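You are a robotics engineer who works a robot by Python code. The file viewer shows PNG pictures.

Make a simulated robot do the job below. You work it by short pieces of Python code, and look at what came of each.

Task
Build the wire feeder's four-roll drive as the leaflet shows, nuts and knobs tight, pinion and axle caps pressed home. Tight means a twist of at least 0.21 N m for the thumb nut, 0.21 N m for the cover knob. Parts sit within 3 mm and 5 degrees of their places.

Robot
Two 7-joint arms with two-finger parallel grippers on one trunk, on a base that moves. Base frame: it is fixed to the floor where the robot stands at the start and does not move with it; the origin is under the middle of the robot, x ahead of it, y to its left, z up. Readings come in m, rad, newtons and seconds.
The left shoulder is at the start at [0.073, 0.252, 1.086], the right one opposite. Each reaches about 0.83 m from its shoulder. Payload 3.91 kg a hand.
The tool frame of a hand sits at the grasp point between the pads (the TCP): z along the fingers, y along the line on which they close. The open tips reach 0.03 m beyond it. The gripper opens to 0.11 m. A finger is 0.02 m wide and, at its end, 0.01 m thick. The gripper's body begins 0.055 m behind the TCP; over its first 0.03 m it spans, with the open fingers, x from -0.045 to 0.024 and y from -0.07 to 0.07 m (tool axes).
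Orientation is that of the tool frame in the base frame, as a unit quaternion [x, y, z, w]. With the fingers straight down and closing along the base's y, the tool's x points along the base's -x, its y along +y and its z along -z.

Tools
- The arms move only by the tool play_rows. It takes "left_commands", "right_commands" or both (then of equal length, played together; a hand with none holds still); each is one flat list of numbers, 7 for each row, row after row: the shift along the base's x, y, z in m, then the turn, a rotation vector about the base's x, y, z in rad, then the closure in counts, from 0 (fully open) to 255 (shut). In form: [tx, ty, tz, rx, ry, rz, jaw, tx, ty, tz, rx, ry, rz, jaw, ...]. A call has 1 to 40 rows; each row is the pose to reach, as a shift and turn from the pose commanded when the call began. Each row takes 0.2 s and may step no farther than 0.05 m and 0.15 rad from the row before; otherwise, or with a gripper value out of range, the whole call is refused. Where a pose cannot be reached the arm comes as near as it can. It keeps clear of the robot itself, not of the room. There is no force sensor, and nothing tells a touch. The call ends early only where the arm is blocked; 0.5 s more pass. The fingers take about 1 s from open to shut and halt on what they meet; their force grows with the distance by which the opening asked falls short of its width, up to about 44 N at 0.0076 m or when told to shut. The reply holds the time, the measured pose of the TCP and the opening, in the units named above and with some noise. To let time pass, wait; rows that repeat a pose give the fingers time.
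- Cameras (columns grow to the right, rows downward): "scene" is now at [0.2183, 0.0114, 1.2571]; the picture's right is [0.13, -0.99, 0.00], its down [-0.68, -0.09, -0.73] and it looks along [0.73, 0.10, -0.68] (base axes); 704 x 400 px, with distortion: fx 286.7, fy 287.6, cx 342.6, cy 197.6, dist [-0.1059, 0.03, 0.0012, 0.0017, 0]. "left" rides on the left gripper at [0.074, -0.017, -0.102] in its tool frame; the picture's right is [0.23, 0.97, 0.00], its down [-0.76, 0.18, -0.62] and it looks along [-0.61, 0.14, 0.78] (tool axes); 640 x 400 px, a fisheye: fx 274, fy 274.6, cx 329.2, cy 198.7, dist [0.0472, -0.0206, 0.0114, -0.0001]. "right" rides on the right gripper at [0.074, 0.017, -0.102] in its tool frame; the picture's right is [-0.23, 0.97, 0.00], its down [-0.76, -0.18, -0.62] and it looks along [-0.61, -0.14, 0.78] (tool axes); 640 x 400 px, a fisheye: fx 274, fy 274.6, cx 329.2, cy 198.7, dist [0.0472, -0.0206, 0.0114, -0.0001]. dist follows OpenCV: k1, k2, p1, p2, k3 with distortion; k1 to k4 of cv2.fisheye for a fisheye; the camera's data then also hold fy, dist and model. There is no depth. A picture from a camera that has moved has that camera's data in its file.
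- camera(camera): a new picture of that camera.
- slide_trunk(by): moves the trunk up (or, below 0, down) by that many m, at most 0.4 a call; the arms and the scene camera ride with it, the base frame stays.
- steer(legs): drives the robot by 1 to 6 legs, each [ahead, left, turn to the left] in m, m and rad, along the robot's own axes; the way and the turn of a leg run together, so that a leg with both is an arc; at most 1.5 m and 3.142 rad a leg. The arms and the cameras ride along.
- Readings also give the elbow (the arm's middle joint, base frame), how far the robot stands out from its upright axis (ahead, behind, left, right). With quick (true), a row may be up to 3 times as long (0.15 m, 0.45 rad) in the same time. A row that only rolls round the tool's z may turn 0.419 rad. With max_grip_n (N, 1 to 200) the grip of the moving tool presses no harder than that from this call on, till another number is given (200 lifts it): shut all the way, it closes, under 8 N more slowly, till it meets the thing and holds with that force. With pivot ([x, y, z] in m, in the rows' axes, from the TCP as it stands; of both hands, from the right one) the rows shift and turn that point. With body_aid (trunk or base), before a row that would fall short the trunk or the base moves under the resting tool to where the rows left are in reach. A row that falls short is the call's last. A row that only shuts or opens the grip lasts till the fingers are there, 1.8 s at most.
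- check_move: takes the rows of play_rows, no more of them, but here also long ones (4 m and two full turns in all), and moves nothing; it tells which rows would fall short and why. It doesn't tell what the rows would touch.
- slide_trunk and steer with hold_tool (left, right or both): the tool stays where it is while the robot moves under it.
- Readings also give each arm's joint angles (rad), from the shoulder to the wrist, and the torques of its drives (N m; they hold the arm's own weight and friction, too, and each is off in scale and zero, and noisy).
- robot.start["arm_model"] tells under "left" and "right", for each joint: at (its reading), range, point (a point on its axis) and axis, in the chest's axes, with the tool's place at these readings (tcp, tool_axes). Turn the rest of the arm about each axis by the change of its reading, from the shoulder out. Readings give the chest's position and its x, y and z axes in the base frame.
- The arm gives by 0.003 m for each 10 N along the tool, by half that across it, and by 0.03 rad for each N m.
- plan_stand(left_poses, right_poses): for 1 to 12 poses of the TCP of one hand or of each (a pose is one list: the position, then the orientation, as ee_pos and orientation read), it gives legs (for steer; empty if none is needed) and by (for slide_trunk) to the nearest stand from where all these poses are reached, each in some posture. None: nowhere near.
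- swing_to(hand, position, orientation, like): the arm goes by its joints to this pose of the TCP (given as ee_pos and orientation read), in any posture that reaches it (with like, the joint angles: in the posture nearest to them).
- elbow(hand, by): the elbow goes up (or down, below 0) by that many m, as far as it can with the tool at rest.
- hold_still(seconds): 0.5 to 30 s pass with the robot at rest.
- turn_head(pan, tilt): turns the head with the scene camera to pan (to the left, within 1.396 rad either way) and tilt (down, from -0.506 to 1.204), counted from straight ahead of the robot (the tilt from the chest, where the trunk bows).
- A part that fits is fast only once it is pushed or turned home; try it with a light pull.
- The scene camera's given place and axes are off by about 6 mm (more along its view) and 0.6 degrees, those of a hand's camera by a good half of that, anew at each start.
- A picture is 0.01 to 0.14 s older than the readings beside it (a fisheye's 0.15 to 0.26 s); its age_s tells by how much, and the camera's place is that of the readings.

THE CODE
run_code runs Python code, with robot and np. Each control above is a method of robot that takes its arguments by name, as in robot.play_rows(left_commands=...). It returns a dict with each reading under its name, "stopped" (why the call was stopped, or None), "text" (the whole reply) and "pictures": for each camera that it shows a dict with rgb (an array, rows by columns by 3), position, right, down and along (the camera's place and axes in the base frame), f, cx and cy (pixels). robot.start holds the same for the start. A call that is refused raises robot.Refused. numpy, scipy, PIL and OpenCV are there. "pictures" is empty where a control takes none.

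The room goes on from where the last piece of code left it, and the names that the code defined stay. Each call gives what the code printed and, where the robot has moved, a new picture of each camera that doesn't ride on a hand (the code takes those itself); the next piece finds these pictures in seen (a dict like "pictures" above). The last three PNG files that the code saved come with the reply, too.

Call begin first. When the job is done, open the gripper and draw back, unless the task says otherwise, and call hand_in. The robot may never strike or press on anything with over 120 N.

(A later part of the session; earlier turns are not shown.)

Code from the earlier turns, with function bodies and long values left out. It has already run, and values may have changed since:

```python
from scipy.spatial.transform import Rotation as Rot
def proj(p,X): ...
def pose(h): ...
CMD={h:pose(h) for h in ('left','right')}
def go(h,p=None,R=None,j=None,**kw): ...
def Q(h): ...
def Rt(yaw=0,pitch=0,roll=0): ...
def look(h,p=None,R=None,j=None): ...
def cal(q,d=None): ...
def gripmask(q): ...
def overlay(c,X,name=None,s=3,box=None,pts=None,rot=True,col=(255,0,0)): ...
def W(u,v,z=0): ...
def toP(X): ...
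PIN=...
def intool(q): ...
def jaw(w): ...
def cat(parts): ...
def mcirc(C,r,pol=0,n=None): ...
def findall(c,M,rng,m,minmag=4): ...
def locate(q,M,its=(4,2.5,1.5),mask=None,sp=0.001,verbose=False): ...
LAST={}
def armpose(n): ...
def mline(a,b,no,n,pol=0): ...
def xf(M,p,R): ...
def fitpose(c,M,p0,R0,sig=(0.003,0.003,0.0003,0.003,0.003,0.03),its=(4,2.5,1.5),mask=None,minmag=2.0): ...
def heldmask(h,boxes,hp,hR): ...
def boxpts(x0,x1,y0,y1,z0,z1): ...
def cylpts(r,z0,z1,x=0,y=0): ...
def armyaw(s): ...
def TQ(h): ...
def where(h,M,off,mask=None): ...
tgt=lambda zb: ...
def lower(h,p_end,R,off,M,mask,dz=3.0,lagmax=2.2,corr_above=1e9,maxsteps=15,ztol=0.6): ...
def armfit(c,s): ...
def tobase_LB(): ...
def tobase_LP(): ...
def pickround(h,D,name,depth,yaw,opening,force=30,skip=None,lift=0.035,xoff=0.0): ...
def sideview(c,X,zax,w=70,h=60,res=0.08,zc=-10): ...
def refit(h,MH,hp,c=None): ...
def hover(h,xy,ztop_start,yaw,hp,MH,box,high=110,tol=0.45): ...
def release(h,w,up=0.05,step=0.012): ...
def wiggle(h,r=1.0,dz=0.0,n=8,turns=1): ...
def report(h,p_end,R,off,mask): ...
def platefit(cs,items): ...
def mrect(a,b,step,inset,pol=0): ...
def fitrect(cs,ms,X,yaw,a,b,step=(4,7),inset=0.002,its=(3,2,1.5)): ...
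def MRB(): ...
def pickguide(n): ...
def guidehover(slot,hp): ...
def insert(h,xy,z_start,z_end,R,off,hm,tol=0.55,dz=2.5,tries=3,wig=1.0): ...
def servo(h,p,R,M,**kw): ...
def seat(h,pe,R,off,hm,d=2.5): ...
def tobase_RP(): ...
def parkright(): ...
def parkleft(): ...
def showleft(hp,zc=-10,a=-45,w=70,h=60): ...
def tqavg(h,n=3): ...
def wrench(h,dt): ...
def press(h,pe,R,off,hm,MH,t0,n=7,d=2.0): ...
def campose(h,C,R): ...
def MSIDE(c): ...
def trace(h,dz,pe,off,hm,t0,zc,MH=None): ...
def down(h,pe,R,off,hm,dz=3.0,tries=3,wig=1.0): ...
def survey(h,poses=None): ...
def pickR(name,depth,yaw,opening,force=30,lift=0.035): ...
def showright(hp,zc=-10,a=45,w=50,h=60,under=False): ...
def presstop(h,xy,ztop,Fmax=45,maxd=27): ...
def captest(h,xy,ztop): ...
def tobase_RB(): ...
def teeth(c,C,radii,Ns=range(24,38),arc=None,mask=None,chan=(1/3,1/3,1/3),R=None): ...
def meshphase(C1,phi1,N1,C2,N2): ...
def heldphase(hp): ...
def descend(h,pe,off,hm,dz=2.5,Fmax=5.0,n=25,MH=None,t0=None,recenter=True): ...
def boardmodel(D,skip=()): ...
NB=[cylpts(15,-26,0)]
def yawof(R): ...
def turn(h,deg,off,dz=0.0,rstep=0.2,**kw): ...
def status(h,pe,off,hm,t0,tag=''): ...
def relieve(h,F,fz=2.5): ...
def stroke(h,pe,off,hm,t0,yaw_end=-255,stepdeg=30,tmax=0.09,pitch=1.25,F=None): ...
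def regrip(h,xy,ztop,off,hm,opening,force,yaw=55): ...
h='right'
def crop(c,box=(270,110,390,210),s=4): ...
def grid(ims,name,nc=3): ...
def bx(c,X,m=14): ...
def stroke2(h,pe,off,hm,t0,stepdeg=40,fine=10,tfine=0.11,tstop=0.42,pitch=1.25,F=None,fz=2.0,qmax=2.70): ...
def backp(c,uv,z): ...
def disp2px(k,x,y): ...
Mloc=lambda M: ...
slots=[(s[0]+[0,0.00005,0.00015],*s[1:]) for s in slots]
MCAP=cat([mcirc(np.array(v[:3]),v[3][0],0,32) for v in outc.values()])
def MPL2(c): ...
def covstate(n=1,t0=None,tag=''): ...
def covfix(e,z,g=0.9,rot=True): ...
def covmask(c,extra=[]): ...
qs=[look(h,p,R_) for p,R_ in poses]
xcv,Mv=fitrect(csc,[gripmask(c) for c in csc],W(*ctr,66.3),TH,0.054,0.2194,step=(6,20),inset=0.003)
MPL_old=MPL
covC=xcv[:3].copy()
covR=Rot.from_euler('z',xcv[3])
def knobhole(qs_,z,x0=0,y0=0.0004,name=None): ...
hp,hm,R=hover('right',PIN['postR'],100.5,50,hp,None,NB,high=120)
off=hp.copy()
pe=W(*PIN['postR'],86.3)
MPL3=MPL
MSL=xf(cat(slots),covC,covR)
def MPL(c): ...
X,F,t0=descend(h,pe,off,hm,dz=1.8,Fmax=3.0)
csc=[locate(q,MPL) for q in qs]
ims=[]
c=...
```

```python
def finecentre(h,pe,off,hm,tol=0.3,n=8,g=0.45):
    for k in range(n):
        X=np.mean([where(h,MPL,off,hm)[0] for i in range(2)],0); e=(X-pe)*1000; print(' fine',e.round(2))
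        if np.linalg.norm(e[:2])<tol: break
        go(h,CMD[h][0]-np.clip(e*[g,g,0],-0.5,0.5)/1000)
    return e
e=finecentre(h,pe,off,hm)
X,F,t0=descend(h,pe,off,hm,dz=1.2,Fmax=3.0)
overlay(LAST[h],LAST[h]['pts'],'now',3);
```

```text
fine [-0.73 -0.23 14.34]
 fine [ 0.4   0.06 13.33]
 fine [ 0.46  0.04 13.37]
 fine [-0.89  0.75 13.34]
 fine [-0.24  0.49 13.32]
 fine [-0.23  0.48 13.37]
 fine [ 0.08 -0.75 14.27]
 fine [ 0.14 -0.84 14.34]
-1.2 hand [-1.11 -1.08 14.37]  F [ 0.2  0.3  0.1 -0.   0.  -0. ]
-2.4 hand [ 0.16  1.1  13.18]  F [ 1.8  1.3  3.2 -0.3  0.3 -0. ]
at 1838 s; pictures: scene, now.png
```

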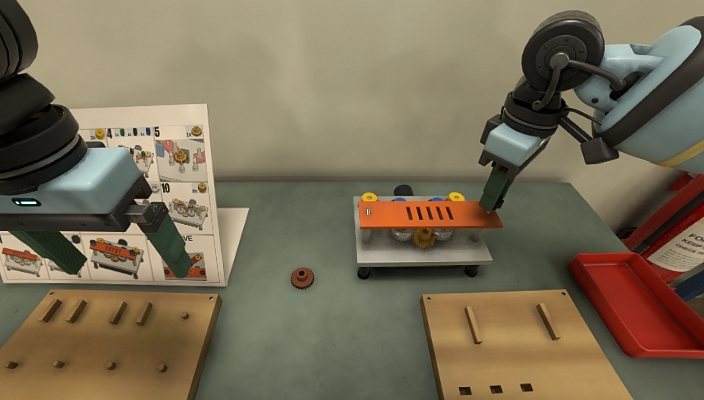

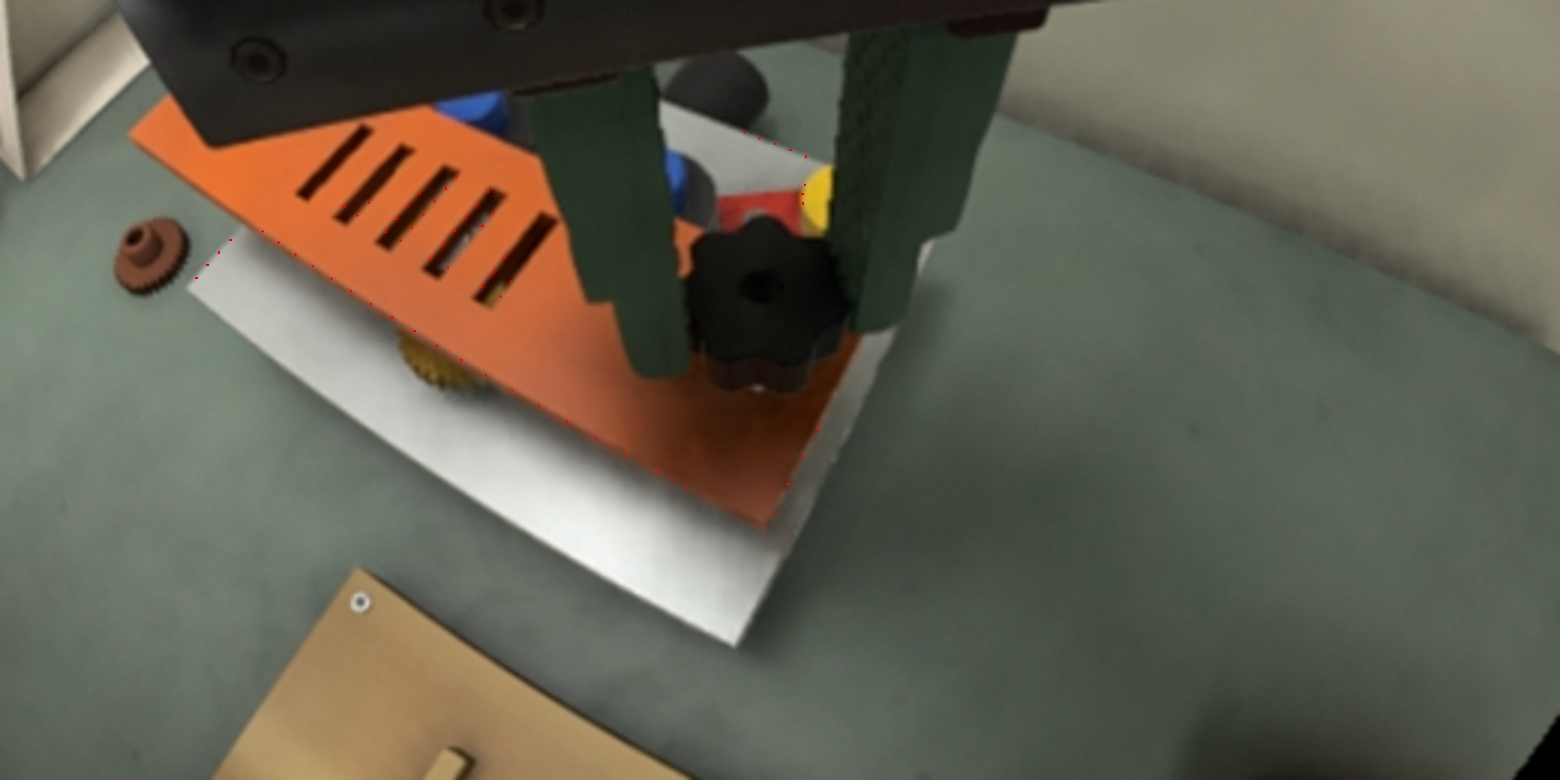

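```python
def search(h,pe,off,hm,t0,X,zc,targets,Fk=2.5):
    for tx in targets:
        for rep in range(2):
            e=(X-pe)*1000; d=np.array(tx)-e[:2]
            if np.linalg.norm(d)<0.3: break
            go(h,CMD[h][0]+np.r_[np.clip(d*0.7,-0.7,0.7),0]/1000,step=0.002)
            X,tR,c=where(h,MPL,off,hm); F=wrench(h,(TQ(h)+tqavg(h,1))/2-t0); print(tx,((X-pe)*1000).round(2),F[:3].round(1))
            if (X-pe)[2]*1000<zc-0.6: return True,X,F
            if F[2]<1.0: go(h,CMD[h][0]+[0,0,-0.0005],step=0.002)
            if F[2]>5.0: go(h,CMD[h][0]+[0,0,0.0006],step=0.002)
    return False,X,F
ok,X,F=search(h,pe,off,hm,t0,X,13.3,[(0,0.3),(0,-0.1),(0,-0.6),(-0.6,-0.4),(-0.7,0.2),(0.6,-0.4),(0.7,0.1)])
print(ok)
c=LAST[h]; Xs=np.vstack([mcirc(W(*PIN['postR'],z),0.003,0,24)[0] for z in (66.3,)])
overlay(c,Xs,'now',8,box=(270,100,390,200));
```

```text
(0, 0.3) [ 0.04  0.98 13.41] [0.8 0.6 2.7]
(0, 0.3) [-0.02  0.96 13.42] [0.9 0.5 2.7]
(0, -0.1) [-0.83 -0.64 11.69] [-0.9 -0.4 -0.5]
True
at 1843 s; pictures: scene, now.png
```

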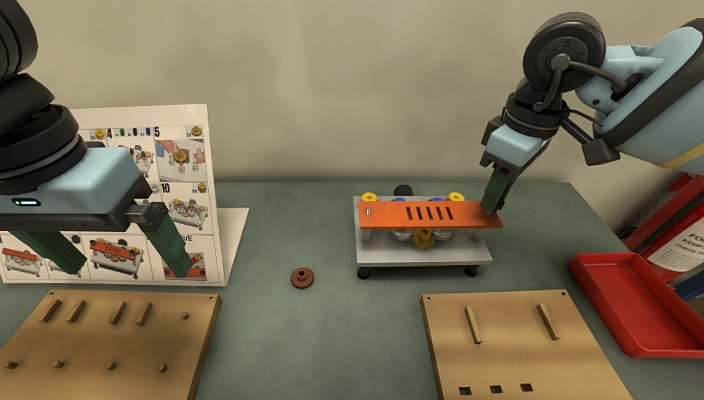

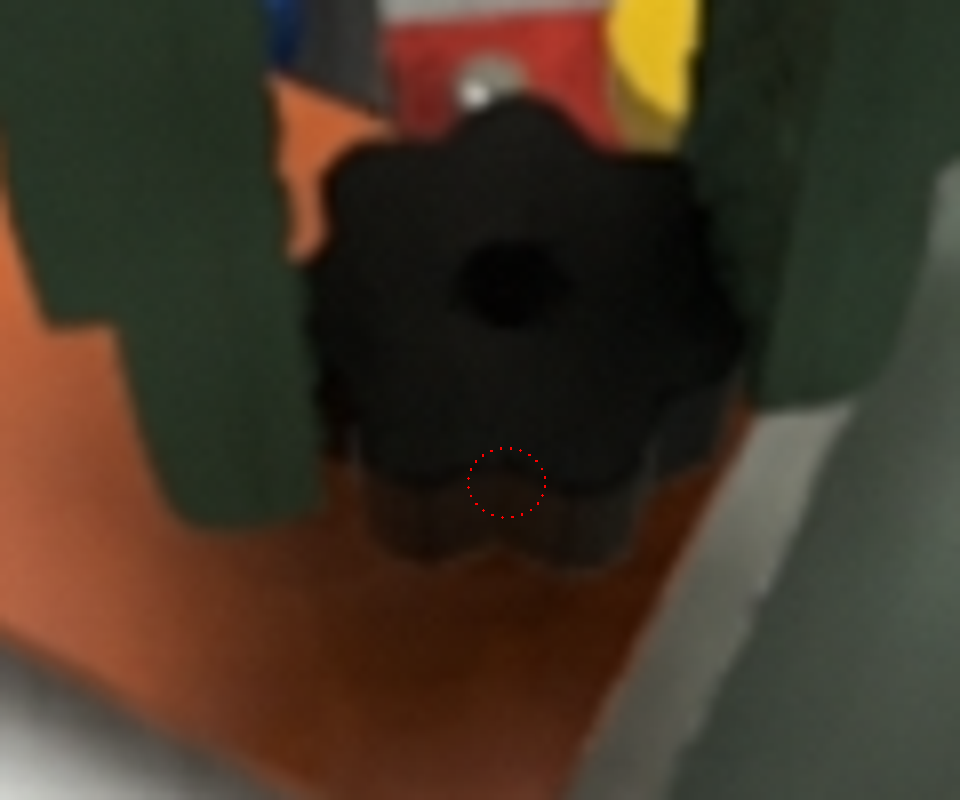

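```python
X,F,t0=descend(h,pe,off,hm,dz=1.5,Fmax=3.0,t0=t0,recenter=False)
overlay(LAST[h],None,'now',3);
```

```text
-1.5 hand [-1.01 -0.52 10.8 ]  F [ 0.6  1.1  0.5 -0.2  0.2 -0. ]
-3.0 hand [-1.   -1.17  9.06]  F [ 0.2  0.3 -0.  -0.   0.1 -0. ]
-4.5 hand [-0.94 -1.09  7.69]  F [ 0.5  0.7  0.1 -0.1  0.1 -0. ]
-6.0 hand [-1.07 -1.16  6.15]  F [ 0.5  0.7  0.  -0.1  0.1 -0. ]
-7.5 hand [-1.24 -0.86  4.5 ]  F [ 0.1  0.4  0.1 -0.1  0.1 -0. ]
-9.0 hand [-1.59 -1.29  3.6 ]  F [-3.2  2.3  0.4 -0.2  0.2 -0. ]
-10.5 hand [-1.64 -1.3   3.64]  F [-1.7  1.7  3.9 -0.1  0.3  0. ]
at 1853 s; pictures: scene, now.png
```

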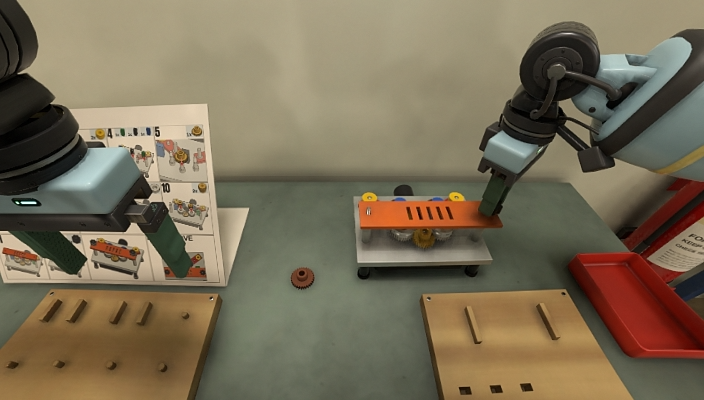

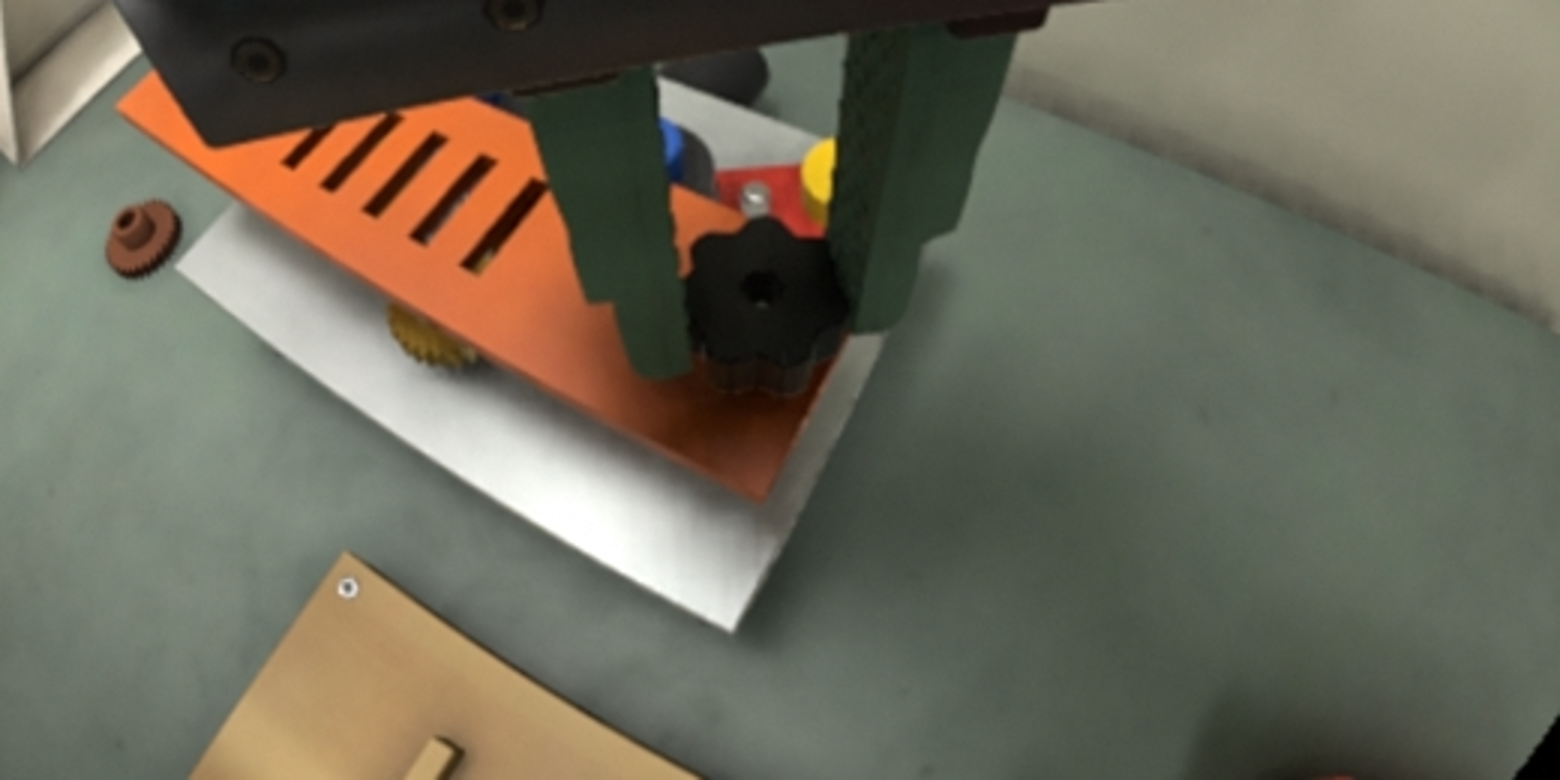

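```python
tight,log=stroke2(h,pe,off,hm,t0,stepdeg=30,pitch=1.0,F=F,fz=2.5)
z=log[-1][3]
grid([overlay(l[4],l[4]['pts'],None,1,box=(60,0,580,260)) for l in log],'tight',3)
```

```text
first 0.050 yaw cmd 20.0 real 20.1 err [-0.05  0.02  2.43] F [-5.8 -2.7  5.4] t7 0.035 q7 -2.358 gap 0.0276 (144, 156, 0.14)
first 0.040 yaw cmd -10.0 real -10.5 err [-0.01  0.09  2.2 ] F [ 1.  -1.9  3. ] t7 0.015 q7 -1.819 gap 0.0276 (177, 195, 0.16)
first 0.040 yaw cmd -40.0 real -40.2 err [-0.12 -0.07  2.24] F [-2.4 -3.2  2.5] t7 0.015 q7 -1.306 gap 0.0276 (149, 166, 0.16)
first 0.010 yaw cmd -70.0 real -70.1 err [-0.12  0.04  2.36] F [ 0.2 -0.  -0. ] t7 -0.055 q7 -0.784 gap 0.0276 (97, 120, 0.19)
first 0.030 yaw cmd -100.0 real -100.1 err [0.03 0.34 2.29] F [-3.6 -2.3  1.9] t7 0.020 q7 -0.264 gap 0.0276 (92, 113, 0.23)
first 0.040 yaw cmd -130.0 real -130.0 err [0.11 0.14 2.16] F [-3.2 -1.4  2.3] t7 0.020 q7 0.262 gap 0.0276 (130, 148, 0.15)
first 0.040 yaw cmd -160.0 real -160.1 err [ 0.16 -0.02  2.09] F [-0.3  1.5  4.3] t7 0.030 q7 0.789 gap 0.0276 (189, 213, 0.18)
first 0.040 yaw cmd 170.0 real 169.9 err [ 0.14 -0.02  1.88] F [-4.6 -1.   2.9] t7 0.010 q7 1.311 gap 0.0276 (174, 216, 0.2)
first 0.020 yaw cmd 140.0 real 139.9 err [ 0.01 -0.17  1.62] F [0.2 2.5 4.5] t7 0.015 q7 1.84 gap 0.0276 (148, 164, 0.15)
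first 0.040 yaw cmd 110.0 real 109.9 err [-0.06 -0.25  1.71] F [-0.2  3.2  2.6] t7 0.000 q7 2.363 gap 0.0276 (60, 63, 0.13)
first 0.030 yaw cmd 90.7 real 90.8 err [-0.18 -0.35  1.66] F [0.4 5.5 2.7] t7 0.020 q7 2.693 gap 0.0276 (54, 55, 0.08)
at 1877 s; pictures: scene, tight.png
```

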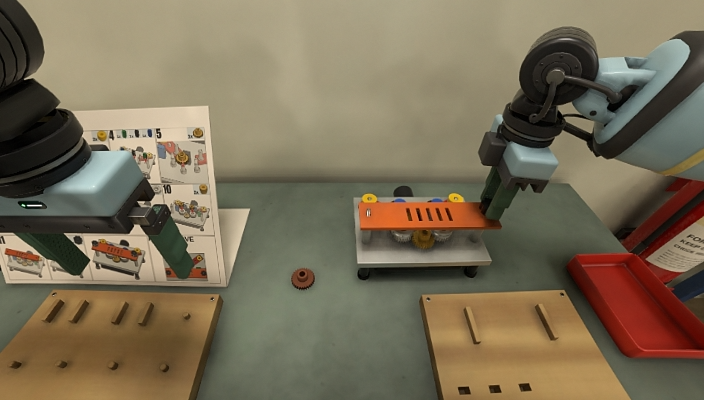

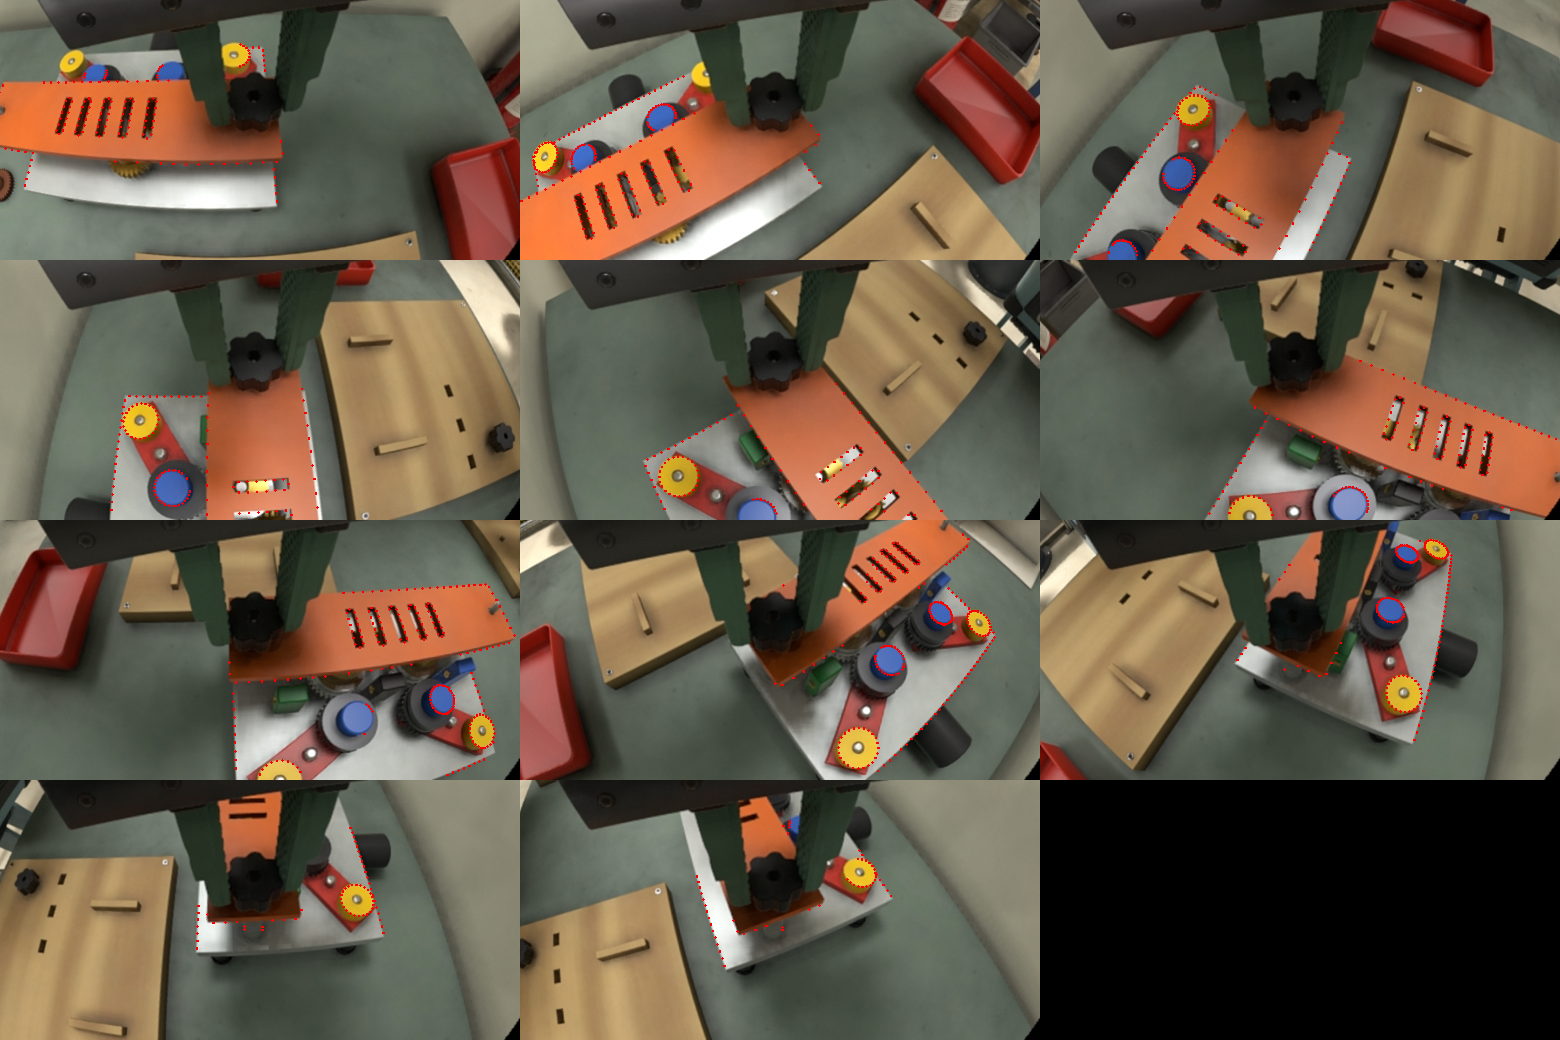

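```python
for s in range(3):
    t0=regrip(h,PIN['postR'],86.3+z,off,hm,39,44,yaw=22)
    tight,log=stroke2(h,pe,off,hm,t0,stepdeg=36,fine=12,pitch=1.0,tstop=0.42); z=log[-1][3]
    print('stroke',s,tight,z)
    if tight: break
grid([crop(l[4]) for l in log[-12:]],'tight',4)
```

```text
servo [2.77 1.24 0.68] [-0.02  0.17  0.05] (121, 137, 0.12)
 servo [-1.7   0.44 -0.16] [-0.02 -0.04  0.08] (158, 165, 0.11)
 servo [1.39 0.02 0.66] [-0.04  0.3   0.06] (126, 143, 0.15)
 servo [-1.63  0.57  0.89] [-0.03 -0.02  0.11] (157, 162, 0.11)
first 0.043 yaw cmd -14.0 real -14.5 err [ 1.26 -0.28  0.74] F [ 0.1 -3.1  0.2] t7 0.023 q7 -1.754 gap 0.0273 (188, 202, 0.16)
first 0.033 yaw cmd -50.0 real -50.1 err [ 0.79 -1.19  0.86] F [-1.7 -8.9 -0.1] t7 0.013 q7 -1.127 gap 0.0273 (130, 145, 0.16)
first 0.043 yaw cmd -86.0 real -86.3 err [-0.   -1.21  0.66] F [-1.3 -5.2 -0.3] t7 -0.012 q7 -0.494 gap 0.0273 (81, 96, 0.15)
first 0.033 yaw cmd -122.0 real -122.0 err [-0.64 -0.96  0.7 ] F [-6.6 -3.6  3.7] t7 0.028 q7 0.127 gap 0.0273 (117, 137, 0.16)
first 0.033 yaw cmd -158.0 real -158.0 err [-1.01 -0.46  0.62] F [-7.3 -0.1  3.1] t7 -0.002 q7 0.757 gap 0.0273 (172, 198, 0.15)
first 0.043 yaw cmd 166.0 real 165.9 err [-1.13  0.37  0.24] F [-3.8  3.7  1.2] t7 0.028 q7 1.389 gap 0.0273 (160, 218, 0.23)
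first 0.053 yaw cmd 130.0 real 130.0 err [-0.67  0.94  0.23] F [-1.3  4.4  3.3] t7 0.023 q7 2.016 gap 0.0273 (84, 90, 0.11)
first 0.033 yaw cmd 94.0 real 94.0 err [-0.17  1.06  0.21] F [1.1 4.1 3. ] t7 -0.002 q7 2.642 gap 0.0273 (49, 52, 0.1)
stroke 0 False 0.2107384823136771
 servo [2.24 0.75 1.  ] [0.21 0.04 0.02] (140, 148, 0.1)
 servo [ 0.42 -0.49  0.15] [0.2  0.04 0.07] (148, 153, 0.1)
 servo [ 0.42 -0.52  0.17] [0.2  0.04 0.08] (150, 153, 0.1)
 servo [-0.72  0.34  0.22] [0.21 0.05 0.09] (147, 152, 0.13)
first 0.033 yaw cmd -14.0 real -14.2 err [ 0.51 -0.09 -0.11] F [ 3.1  1.6 -0.1] t7 0.018 q7 -1.756 gap 0.027 (188, 206, 0.16)
first 0.033 yaw cmd -50.0 real -50.1 err [ 0.3  -0.58 -0.03] F [-0.1 -2.5  0.1] t7 -0.017 q7 -1.129 gap 0.027 (131, 148, 0.15)
first -0.007 yaw cmd -86.0 real -86.2 err [ 0.04 -0.51 -0.2 ] F [-3.8 -4.7  2.4] t7 0.018 q7 -0.499 gap 0.027 (88, 98, 0.15)
first 0.033 yaw cmd -122.0 real -122.1 err [-0.23 -0.27 -0.04] F [-4.3 -1.4  2.2] t7 0.018 q7 0.129 gap 0.027 (126, 144, 0.18)
first 0.033 yaw cmd -158.0 real -158.3 err [-0.34 -0.17 -0.21] F [-7.1 -1.9  0. ] t7 0.008 q7 0.759 gap 0.027 (178, 202, 0.14)
first 0.033 yaw cmd 166.0 real 165.8 err [-0.49  0.16 -0.55] F [-1.9  3.8  1.7] t7 0.023 q7 1.389 gap 0.027 (171, 213, 0.2)
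first 0.023 yaw cmd 130.0 real 130.0 err [-0.29  0.16 -0.79] F [1.3 5.7 2.1] t7 -0.027 q7 2.016 gap 0.027 (84, 90, 0.14)
first 0.043 yaw cmd 94.0 real 93.8 err [-0.31  0.3  -0.69] F [1.4 5.5 2. ] t7 0.008 q7 2.648 gap 0.0265 (51, 53, 0.1)
stroke 1 False -0.6859523404485479
 servo [1.88 1.99 0.55] [-0.   -0.12  0.14] (141, 150, 0.12)
 servo [ 2.03  1.01 -0.65] [-0.03  0.12  0.22] (123, 139, 0.14)
 servo [-2.24 -1.    0.63] [ 0.01 -0.15  0.23] (149, 159, 0.12)
 servo [ 1.59 -0.26 -0.54] [-0.03  0.01  0.22] (120, 138, 0.11)
first 0.023 yaw cmd -14.0 real -14.1 err [ 0.43 -0.07 -0.39] F [ 0.8 -5.6  2.5] t7 0.028 q7 -1.759 gap 0.0278 (184, 203, 0.16)
first 0.033 yaw cmd -50.0 real -50.0 err [ 0.26 -0.57 -0.33] F [-0.2 -5.4  2. ] t7 0.023 q7 -1.129 gap 0.0278 (133, 147, 0.15)
first 0.053 yaw cmd -86.0 real -86.1 err [ 0.01 -0.44 -0.44] F [-1.6 -4.   1.5] t7 0.023 q7 -0.499 gap 0.0278 (87, 100, 0.19)
first 0.033 yaw cmd -122.0 real -122.1 err [-0.25 -0.2  -0.4 ] F [-4.5 -1.8  1.9] t7 0.028 q7 0.129 gap 0.0278 (121, 138, 0.17)
first 0.133 yaw cmd -158.0 real -158.3 err [-0.29 -0.17 -0.45] F [-0.9 -0.8  2.6] t7 0.093 q7 0.764 gap 0.0278 (176, 202, 0.15)
first 0.183 yaw cmd -170.0 real -170.2 err [-0.4  -0.17 -0.4 ] F [-1.   2.4  2.4] t7 0.113 q7 0.972 gap 0.0278 (183, 212, 0.19)
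first 0.183 yaw cmd 178.0 real 177.9 err [-0.32 -0.28 -0.28] F [-3.4  2.2  2.5] t7 0.108 q7 1.18 gap 0.0278 (178, 217, 0.2)
first 0.233 yaw cmd 166.0 real 165.8 err [-0.37  0.33 -0.83] F [-1.9  2.4  0.1] t7 0.128 q7 1.391 gap 0.0278 (160, 216, 0.22)
first 0.263 yaw cmd 154.0 real 154.2 err [-0.36  0.27 -1.25] F [-1.4  2.9  0.2] t7 0.143 q7 1.597 gap 0.0278 (152, 185, 0.18)
first 0.293 yaw cmd 142.0 real 142.1 err [-0.55  0.23 -0.94] F [-1.9  5.1  0.1] t7 0.163 q7 1.805 gap 0.0278 (137, 163, 0.15)
first 0.333 yaw cmd 130.0 real 130.3 err [-0.33  0.35 -0.84] F [0.9 2.9 0.1] t7 0.188 q7 2.014 gap 0.0278 (84, 91, 0.15)
first 0.303 yaw cmd 118.0 real 118.2 err [-0.35  0.36 -0.84] F [-1.3  3.   0.3] t7 0.173 q7 2.222 gap 0.0278 (62, 69, 0.1)
first 0.393 yaw cmd 106.0 real 106.5 err [-0.18  0.25 -0.7 ] F [-1.1  3.  -0.1] t7 0.198 q7 2.428 gap 0.0278 (56, 60, 0.12)
first 0.403 yaw cmd 94.0 real 94.2 err [-0.39  0.36 -0.8 ] F [0.9 2.5 1.6] t7 0.228 q7 2.644 gap 0.0278 (45, 48, 0.14)
stroke 2 False -0.8026962760570022
at 1975 s; pictures: scene, tight.png
```

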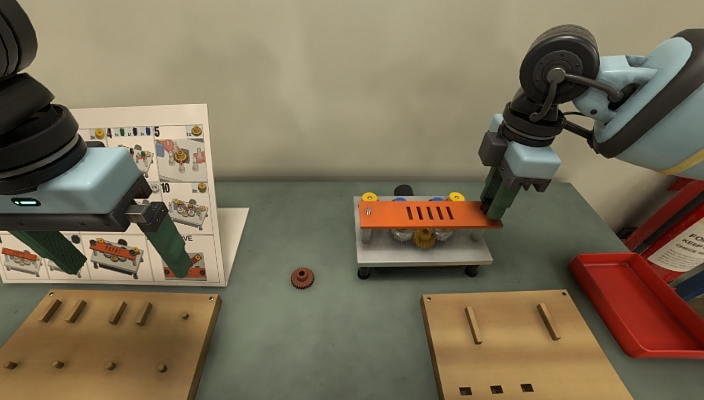

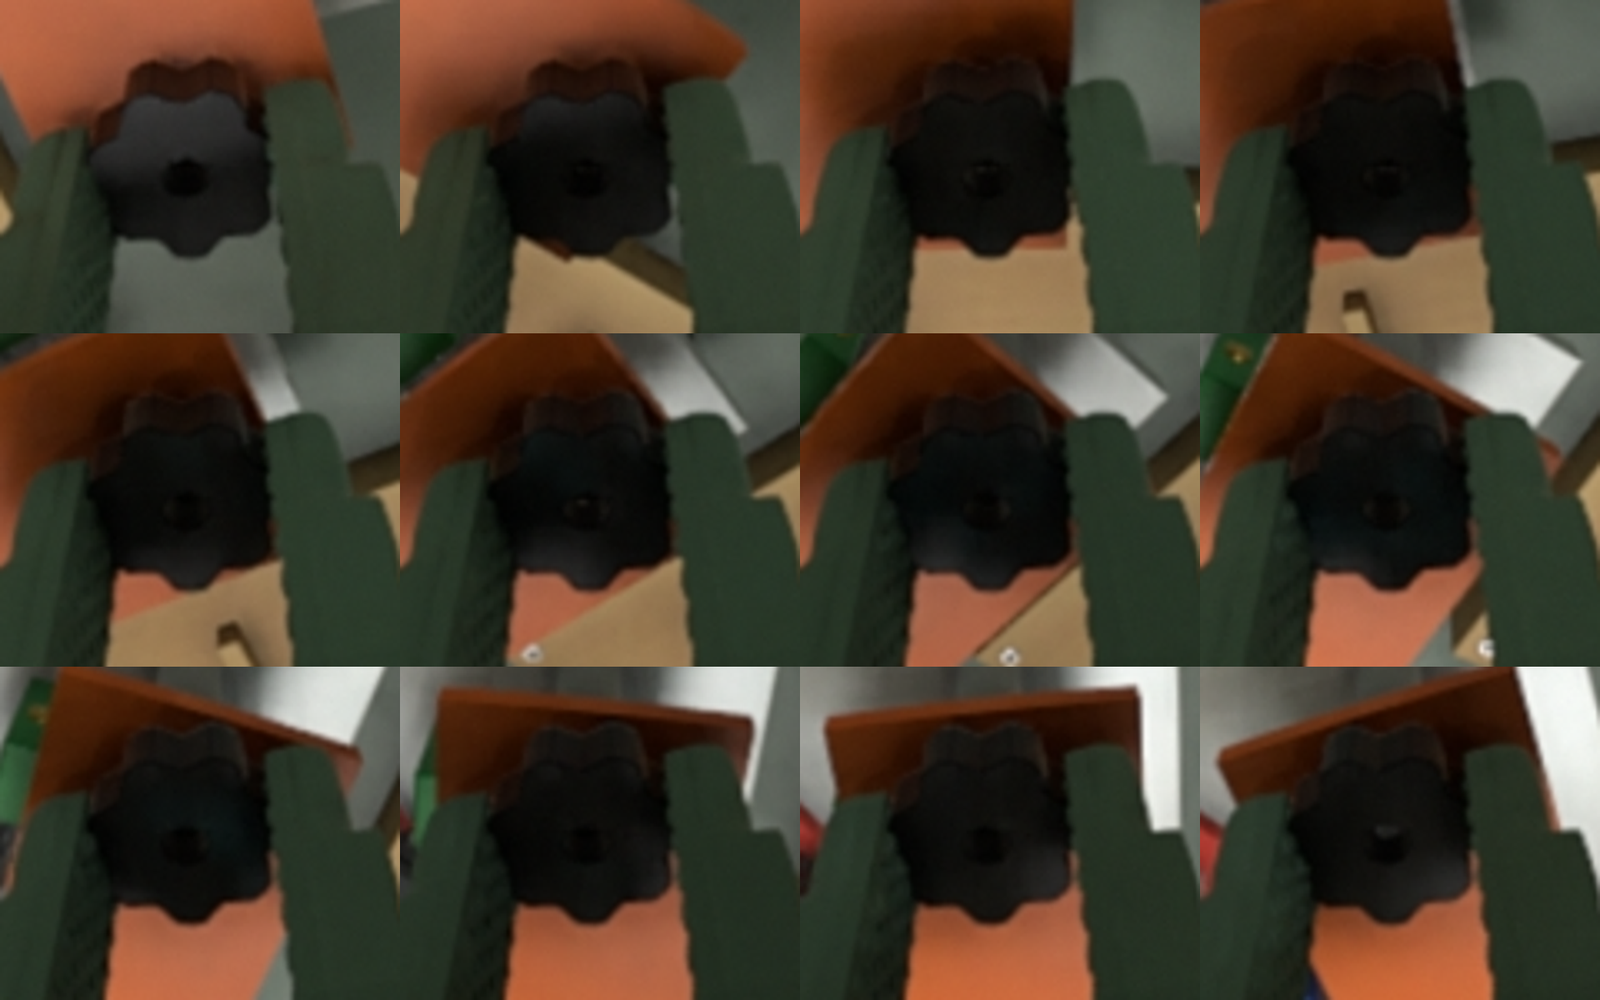

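```python
t0=regrip(h,PIN['postR'],85.7,off,hm,39,44,yaw=-8)
tight,log=stroke2(h,pe,off,hm,t0,stepdeg=8,fine=8,pitch=1.0,tstop=0.52,qmax=Q(h)[6]+1.3); print(tight)
grid([crop(l[4]) for l in log[-12:]],'tight',4)
```

```text
servo [1.88 0.27 2.1 ] [ 0.17  0.1  -0.01] (183, 202, 0.18)
 servo [0.87 0.19 0.02] [0.11 0.11 0.06] (176, 194, 0.18)
 servo [-0.61 -0.06 -0.04] [0.13 0.08 0.08] (179, 197, 0.18)
 servo [-0.61 -0.05  0.01] [0.12 0.08 0.08] (177, 197, 0.18)
first 0.240 yaw cmd -16.0 real -16.0 err [ 0.15 -0.02 -0.61] F [-1.2  0.4 -5.6] t7 0.120 q7 -1.723 gap 0.0269 (182, 204, 0.19)
first 0.430 yaw cmd -24.0 real -23.7 err [ 0.03 -0.04 -0.72] F [ 2.5  0.6 -2.5] t7 0.215 q7 -1.585 gap 0.0269 (188, 206, 0.17)
first 0.470 yaw cmd -32.0 real -31.4 err [-0.15 -0.01 -0.84] F [ 2.7  1.5 -0.2] t7 0.270 q7 -1.449 gap 0.0269 (173, 197, 0.18)
first 0.490 yaw cmd -40.0 real -39.4 err [-0.19 -0.12 -0.65] F [-0.1 -0.5  2.3] t7 0.260 q7 -1.307 gap 0.0269 (152, 169, 0.16)
first 0.520 yaw cmd -48.0 real -47.1 err [-0.17 -0.25 -0.62] F [-0.1  2.2  2.5] t7 0.280 q7 -1.175 gap 0.0269 (127, 146, 0.15)
first 0.540 yaw cmd -56.0 real -55.0 err [-0.19 -0.19 -0.6 ] F [ 0.5 -0.1  2.8] t7 0.325 q7 -1.033 gap 0.0269 (123, 140, 0.2)
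True
at 1996 s; pictures: scene, tight.png
```

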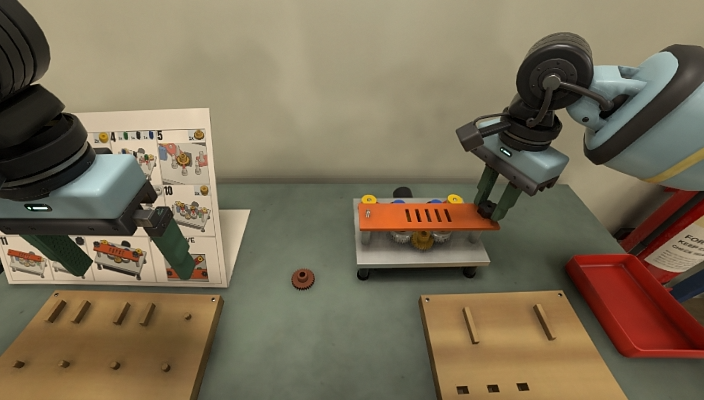

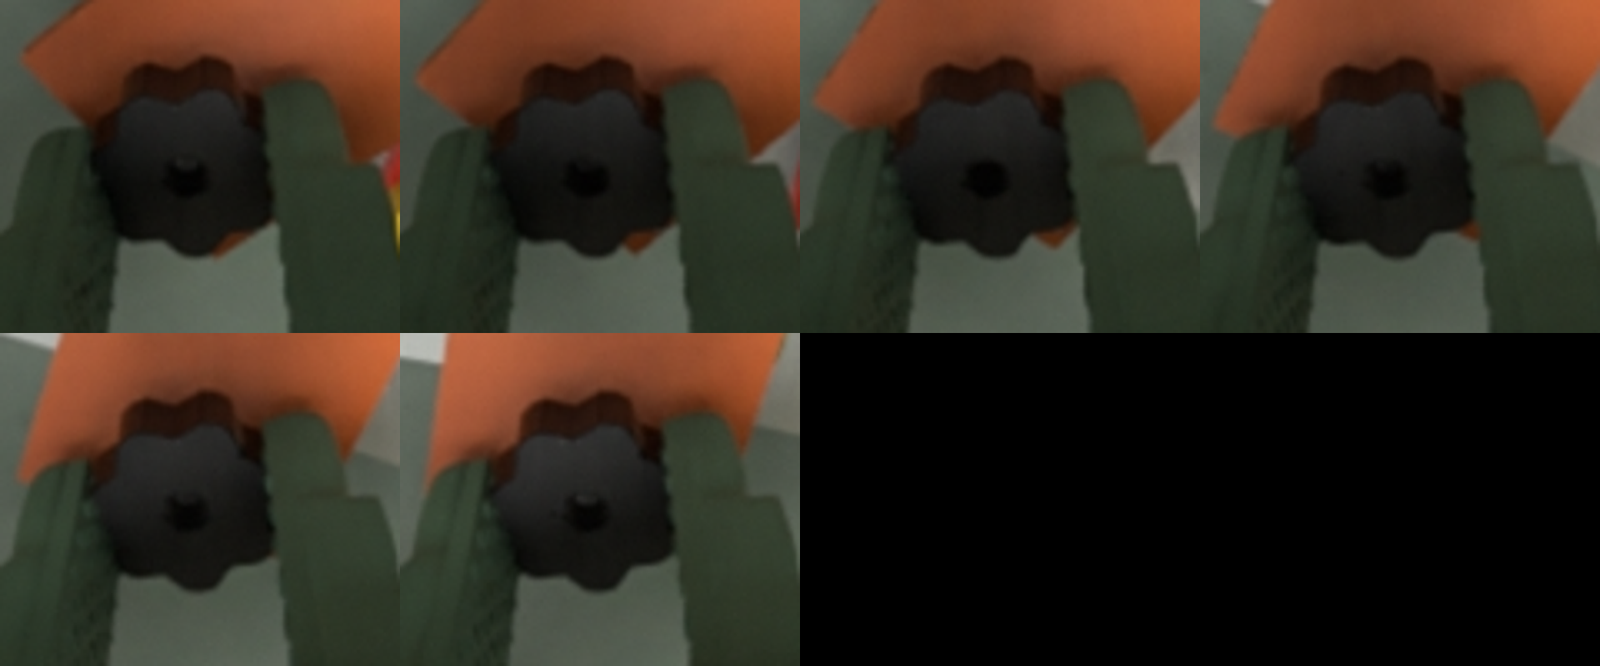

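```python
release(h,40,0.05)
poses=[(W(0,0,155),Rt(-60)),(W(10,0,155),Rt(10)),(W(10,20,155),Rt(50)),(W(10,60,150),Rt(10)),(W(0,60,150),Rt(-40))]
qs=[look(h,p,R_) for p,R_ in poses]; csc=[locate(q,MPL2 if False else (lambda c: cat([MPL_old(c) if callable(MPL_old) else MPL_old,MCAP])),mask=covmask(cal(q)),verbose=True) for q in qs]
xcv,Mv=fitrect(csc,[gripmask(c) for c in csc],covC,xcv[3],0.054,0.2194,step=(6,20),inset=0.003); print(toP(xcv[:3]))
covC=xcv[:3].copy(); covR=Rot.from_euler('z',xcv[3]); MSL=xf(cat(slots),covC,covR)
grid([overlay(c,cat([Mv,MSL])[0],None,2,box=(60,0,580,260)) for c in csc[:4]],'surv',2)
tobase_RB()
hp,MH=pickR('knobB',10,0,44,30)
hp=knobhole([look(h),look(h),look(h)],hp[2],name='now')
```

```text
fit (86, 106, 0.22) [ 0.2  0.7 -0.3] [ 0.03 -0.04 -0.01]
fit (143, 151, 0.18) [ 0.1  0.1 -1.1] [-0.    0.04  0.03]
fit (133, 152, 0.15) [-0.8 -0.2 -0.9] [ 0.04 -0.02 -0.01]
fit (137, 154, 0.11) [ 0.7 -1.7 -1.6] [-0.01 -0.06  0.01]
fit (119, 133, 0.14) [-0.8 -1.2 -1.2] [ 0.05 -0.05 -0.03]
[ 0.7575 -0.1462  0.965 ] 9.44 [ 54.1 220.2] 196 0.13147718974835695
[-32.2734  -0.5731  65.2895]
base [ 0.1026 -0.1017  0.161 ]
 servo [ 2.43 -0.36 -0.49] [-0.23 -0.06 -0.05] (54, 55, 0.08)
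 servo [ 0.47 -0.66 -0.69] [-0.22  0.03  0.  ] (53, 55, 0.11)
 servo [0.26 0.21 0.55] [-0.19 -0.08 -0.04] (55, 55, 0.09)
 servo [-0.87  0.51 -2.69] [-0.2   0.03  0.01] (50, 53, 0.07)
 servo [0.47 0.26 1.05] [-0.2  -0.03 -0.02] (49, 53, 0.09)
 servo [0.44 0.33 0.03] [-0.21 -0.04 -0.02] (50, 53, 0.12)
gap 0.0274
fit (30, 31, 0.07) [-0.9 -0.9  0.6] [-0.01  0.01  0.06]
top in tool [ 0.401   0.5557 19.9277]
gap 0.0274
  pose fit [ 0.25  0.46 19.82] [ 0.   -0.01 -0.  ] 17 31 0.47
hole [ 0.17  0.21 19.82] r 3.46 levels [ 2.2 15.7]
at 2026 s; pictures: scene, surv.png, held.png, now.png
```

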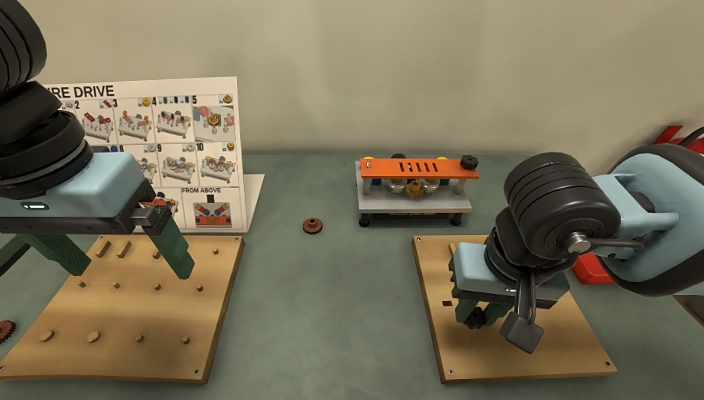

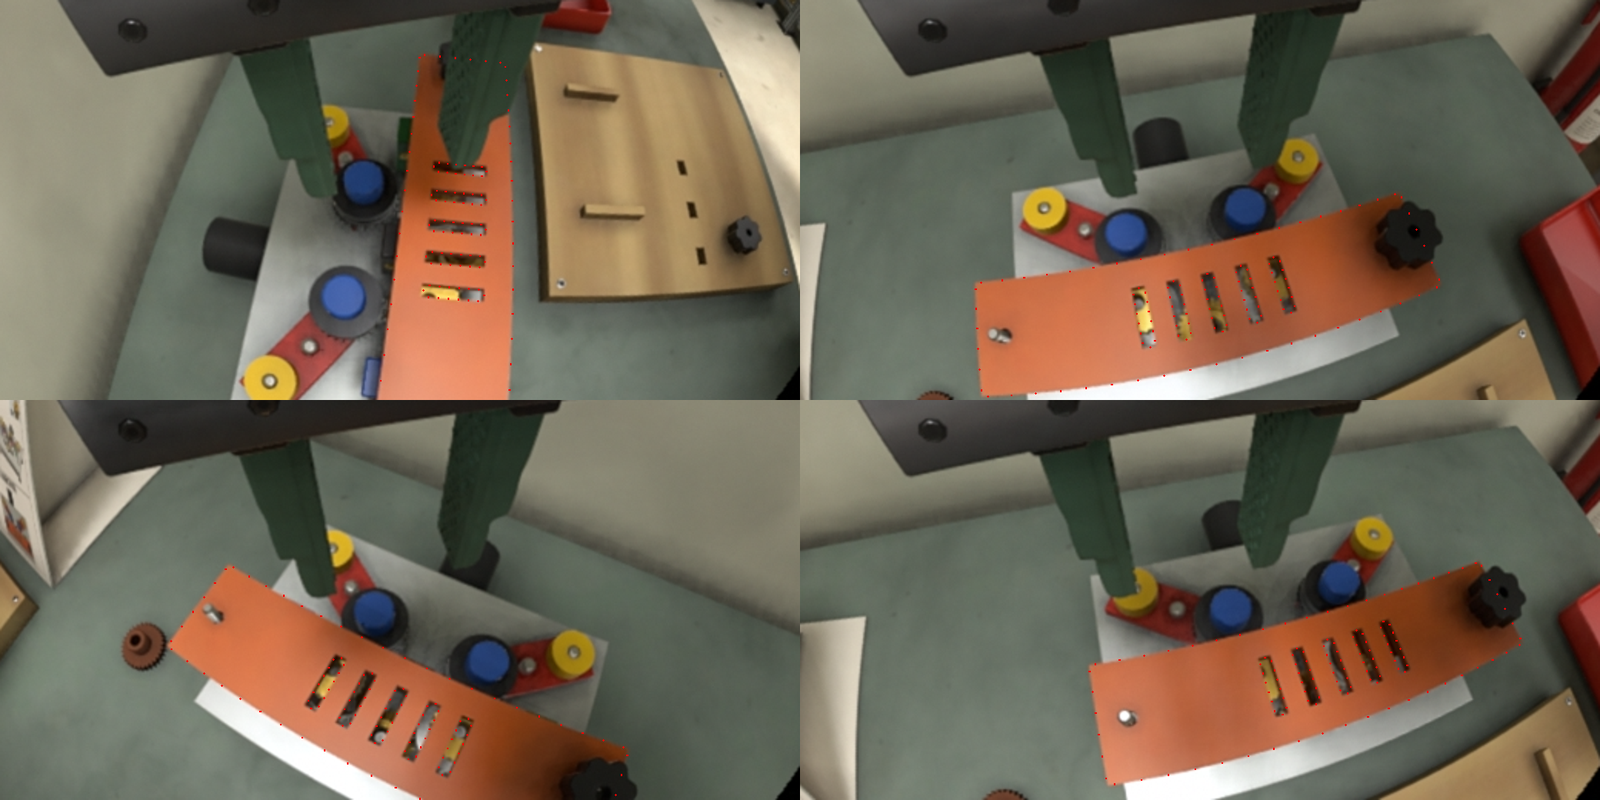

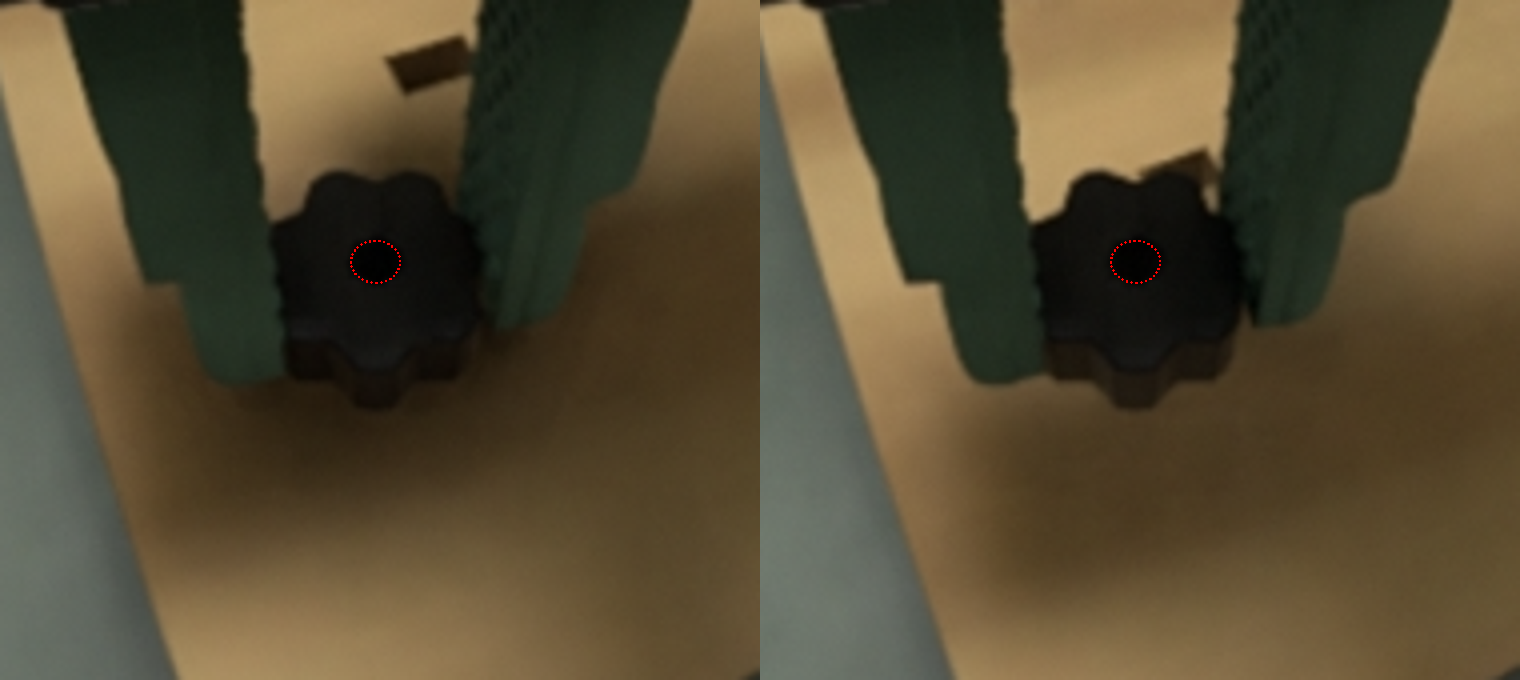

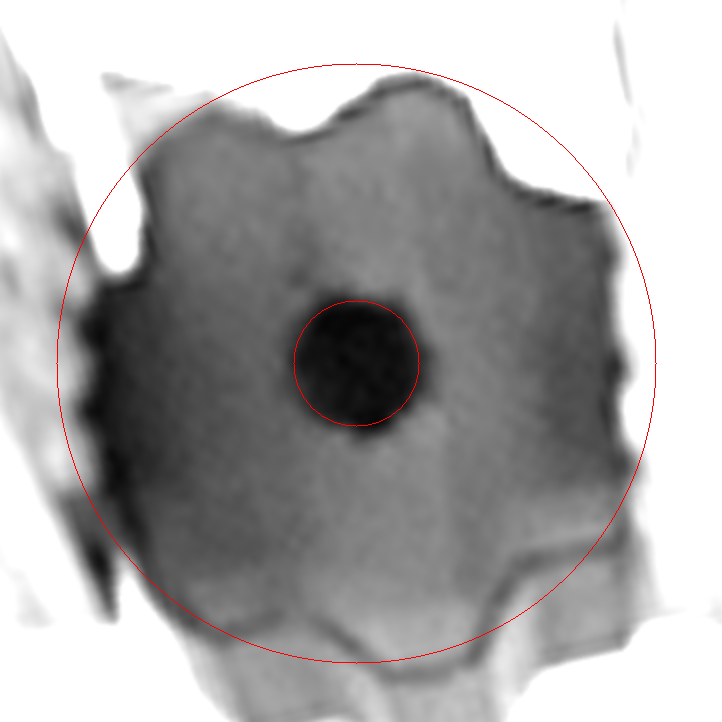

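```python
covC=W(-32.3,-0.55,66.0); MSL=xf(cat(slots),covC,covR)
hp=np.array([0.0002,0.0003,0.0199])
tobase_RP()
hp,hm,R=hover('right',PIN['postL'],102,25,hp,None,NB,high=120,tol=0.6)
off=hp.copy(); pe=W(*PIN['postL'],85.6)
ims=[]
for d in (0,-25,25,20,-20):
    if d: turn(h,d,off)
    X,tR,c=where(h,MPL,off,hm); tp_,tR_=pose(h); print(round(yawof(tR)),((X-pe)*1000).round(2),'reading',((tp_+tR_.apply(off)-pe)*1000).round(1),c['fit'],c['sd'].round(2)); ims.append(overlay(c,c['pts'],None,2,box=(60,0,580,260)))
grid(ims[:4],'surv',2)
```

```text
base [ 0.2351 -0.0904  0.164 ]
 servo [ 0.5  -0.49 -0.61] [-0.13 -0.15 -0.08] (190, 208, 0.17)
 servo [-0.25 -0.95  0.42] [-0.11 -0.17 -0.09] (198, 211, 0.17)
 servo [-0.42  0.06  0.39] [-0.09 -0.18 -0.1 ] (195, 209, 0.16)
25 [ 0.43 -0.03 16.91] reading [ 1.   0.5 17.4] (193, 211, 0.19) [0.12 0.13 0.14]
0 [ 0.87 -0.47 16.21] reading [-0.  -1.  17.2] (137, 151, 0.15) [0.18 0.15 0.2 ]
25 [ 1.06 -0.48 15.89] reading [ 2.  -0.4 15.5] (196, 210, 0.19) [0.12 0.12 0.13]
45 [ 0.22 -1.27 16.94] reading [ 0.6 -1.  15.9] (177, 209, 0.19) [0.11 0.13 0.14]
25 [ 0.61 -1.52 16.67] reading [ 0.6 -0.7 16.7] (193, 211, 0.18) [0.12 0.12 0.14]
at 2041 s; pictures: scene, surv.png
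```

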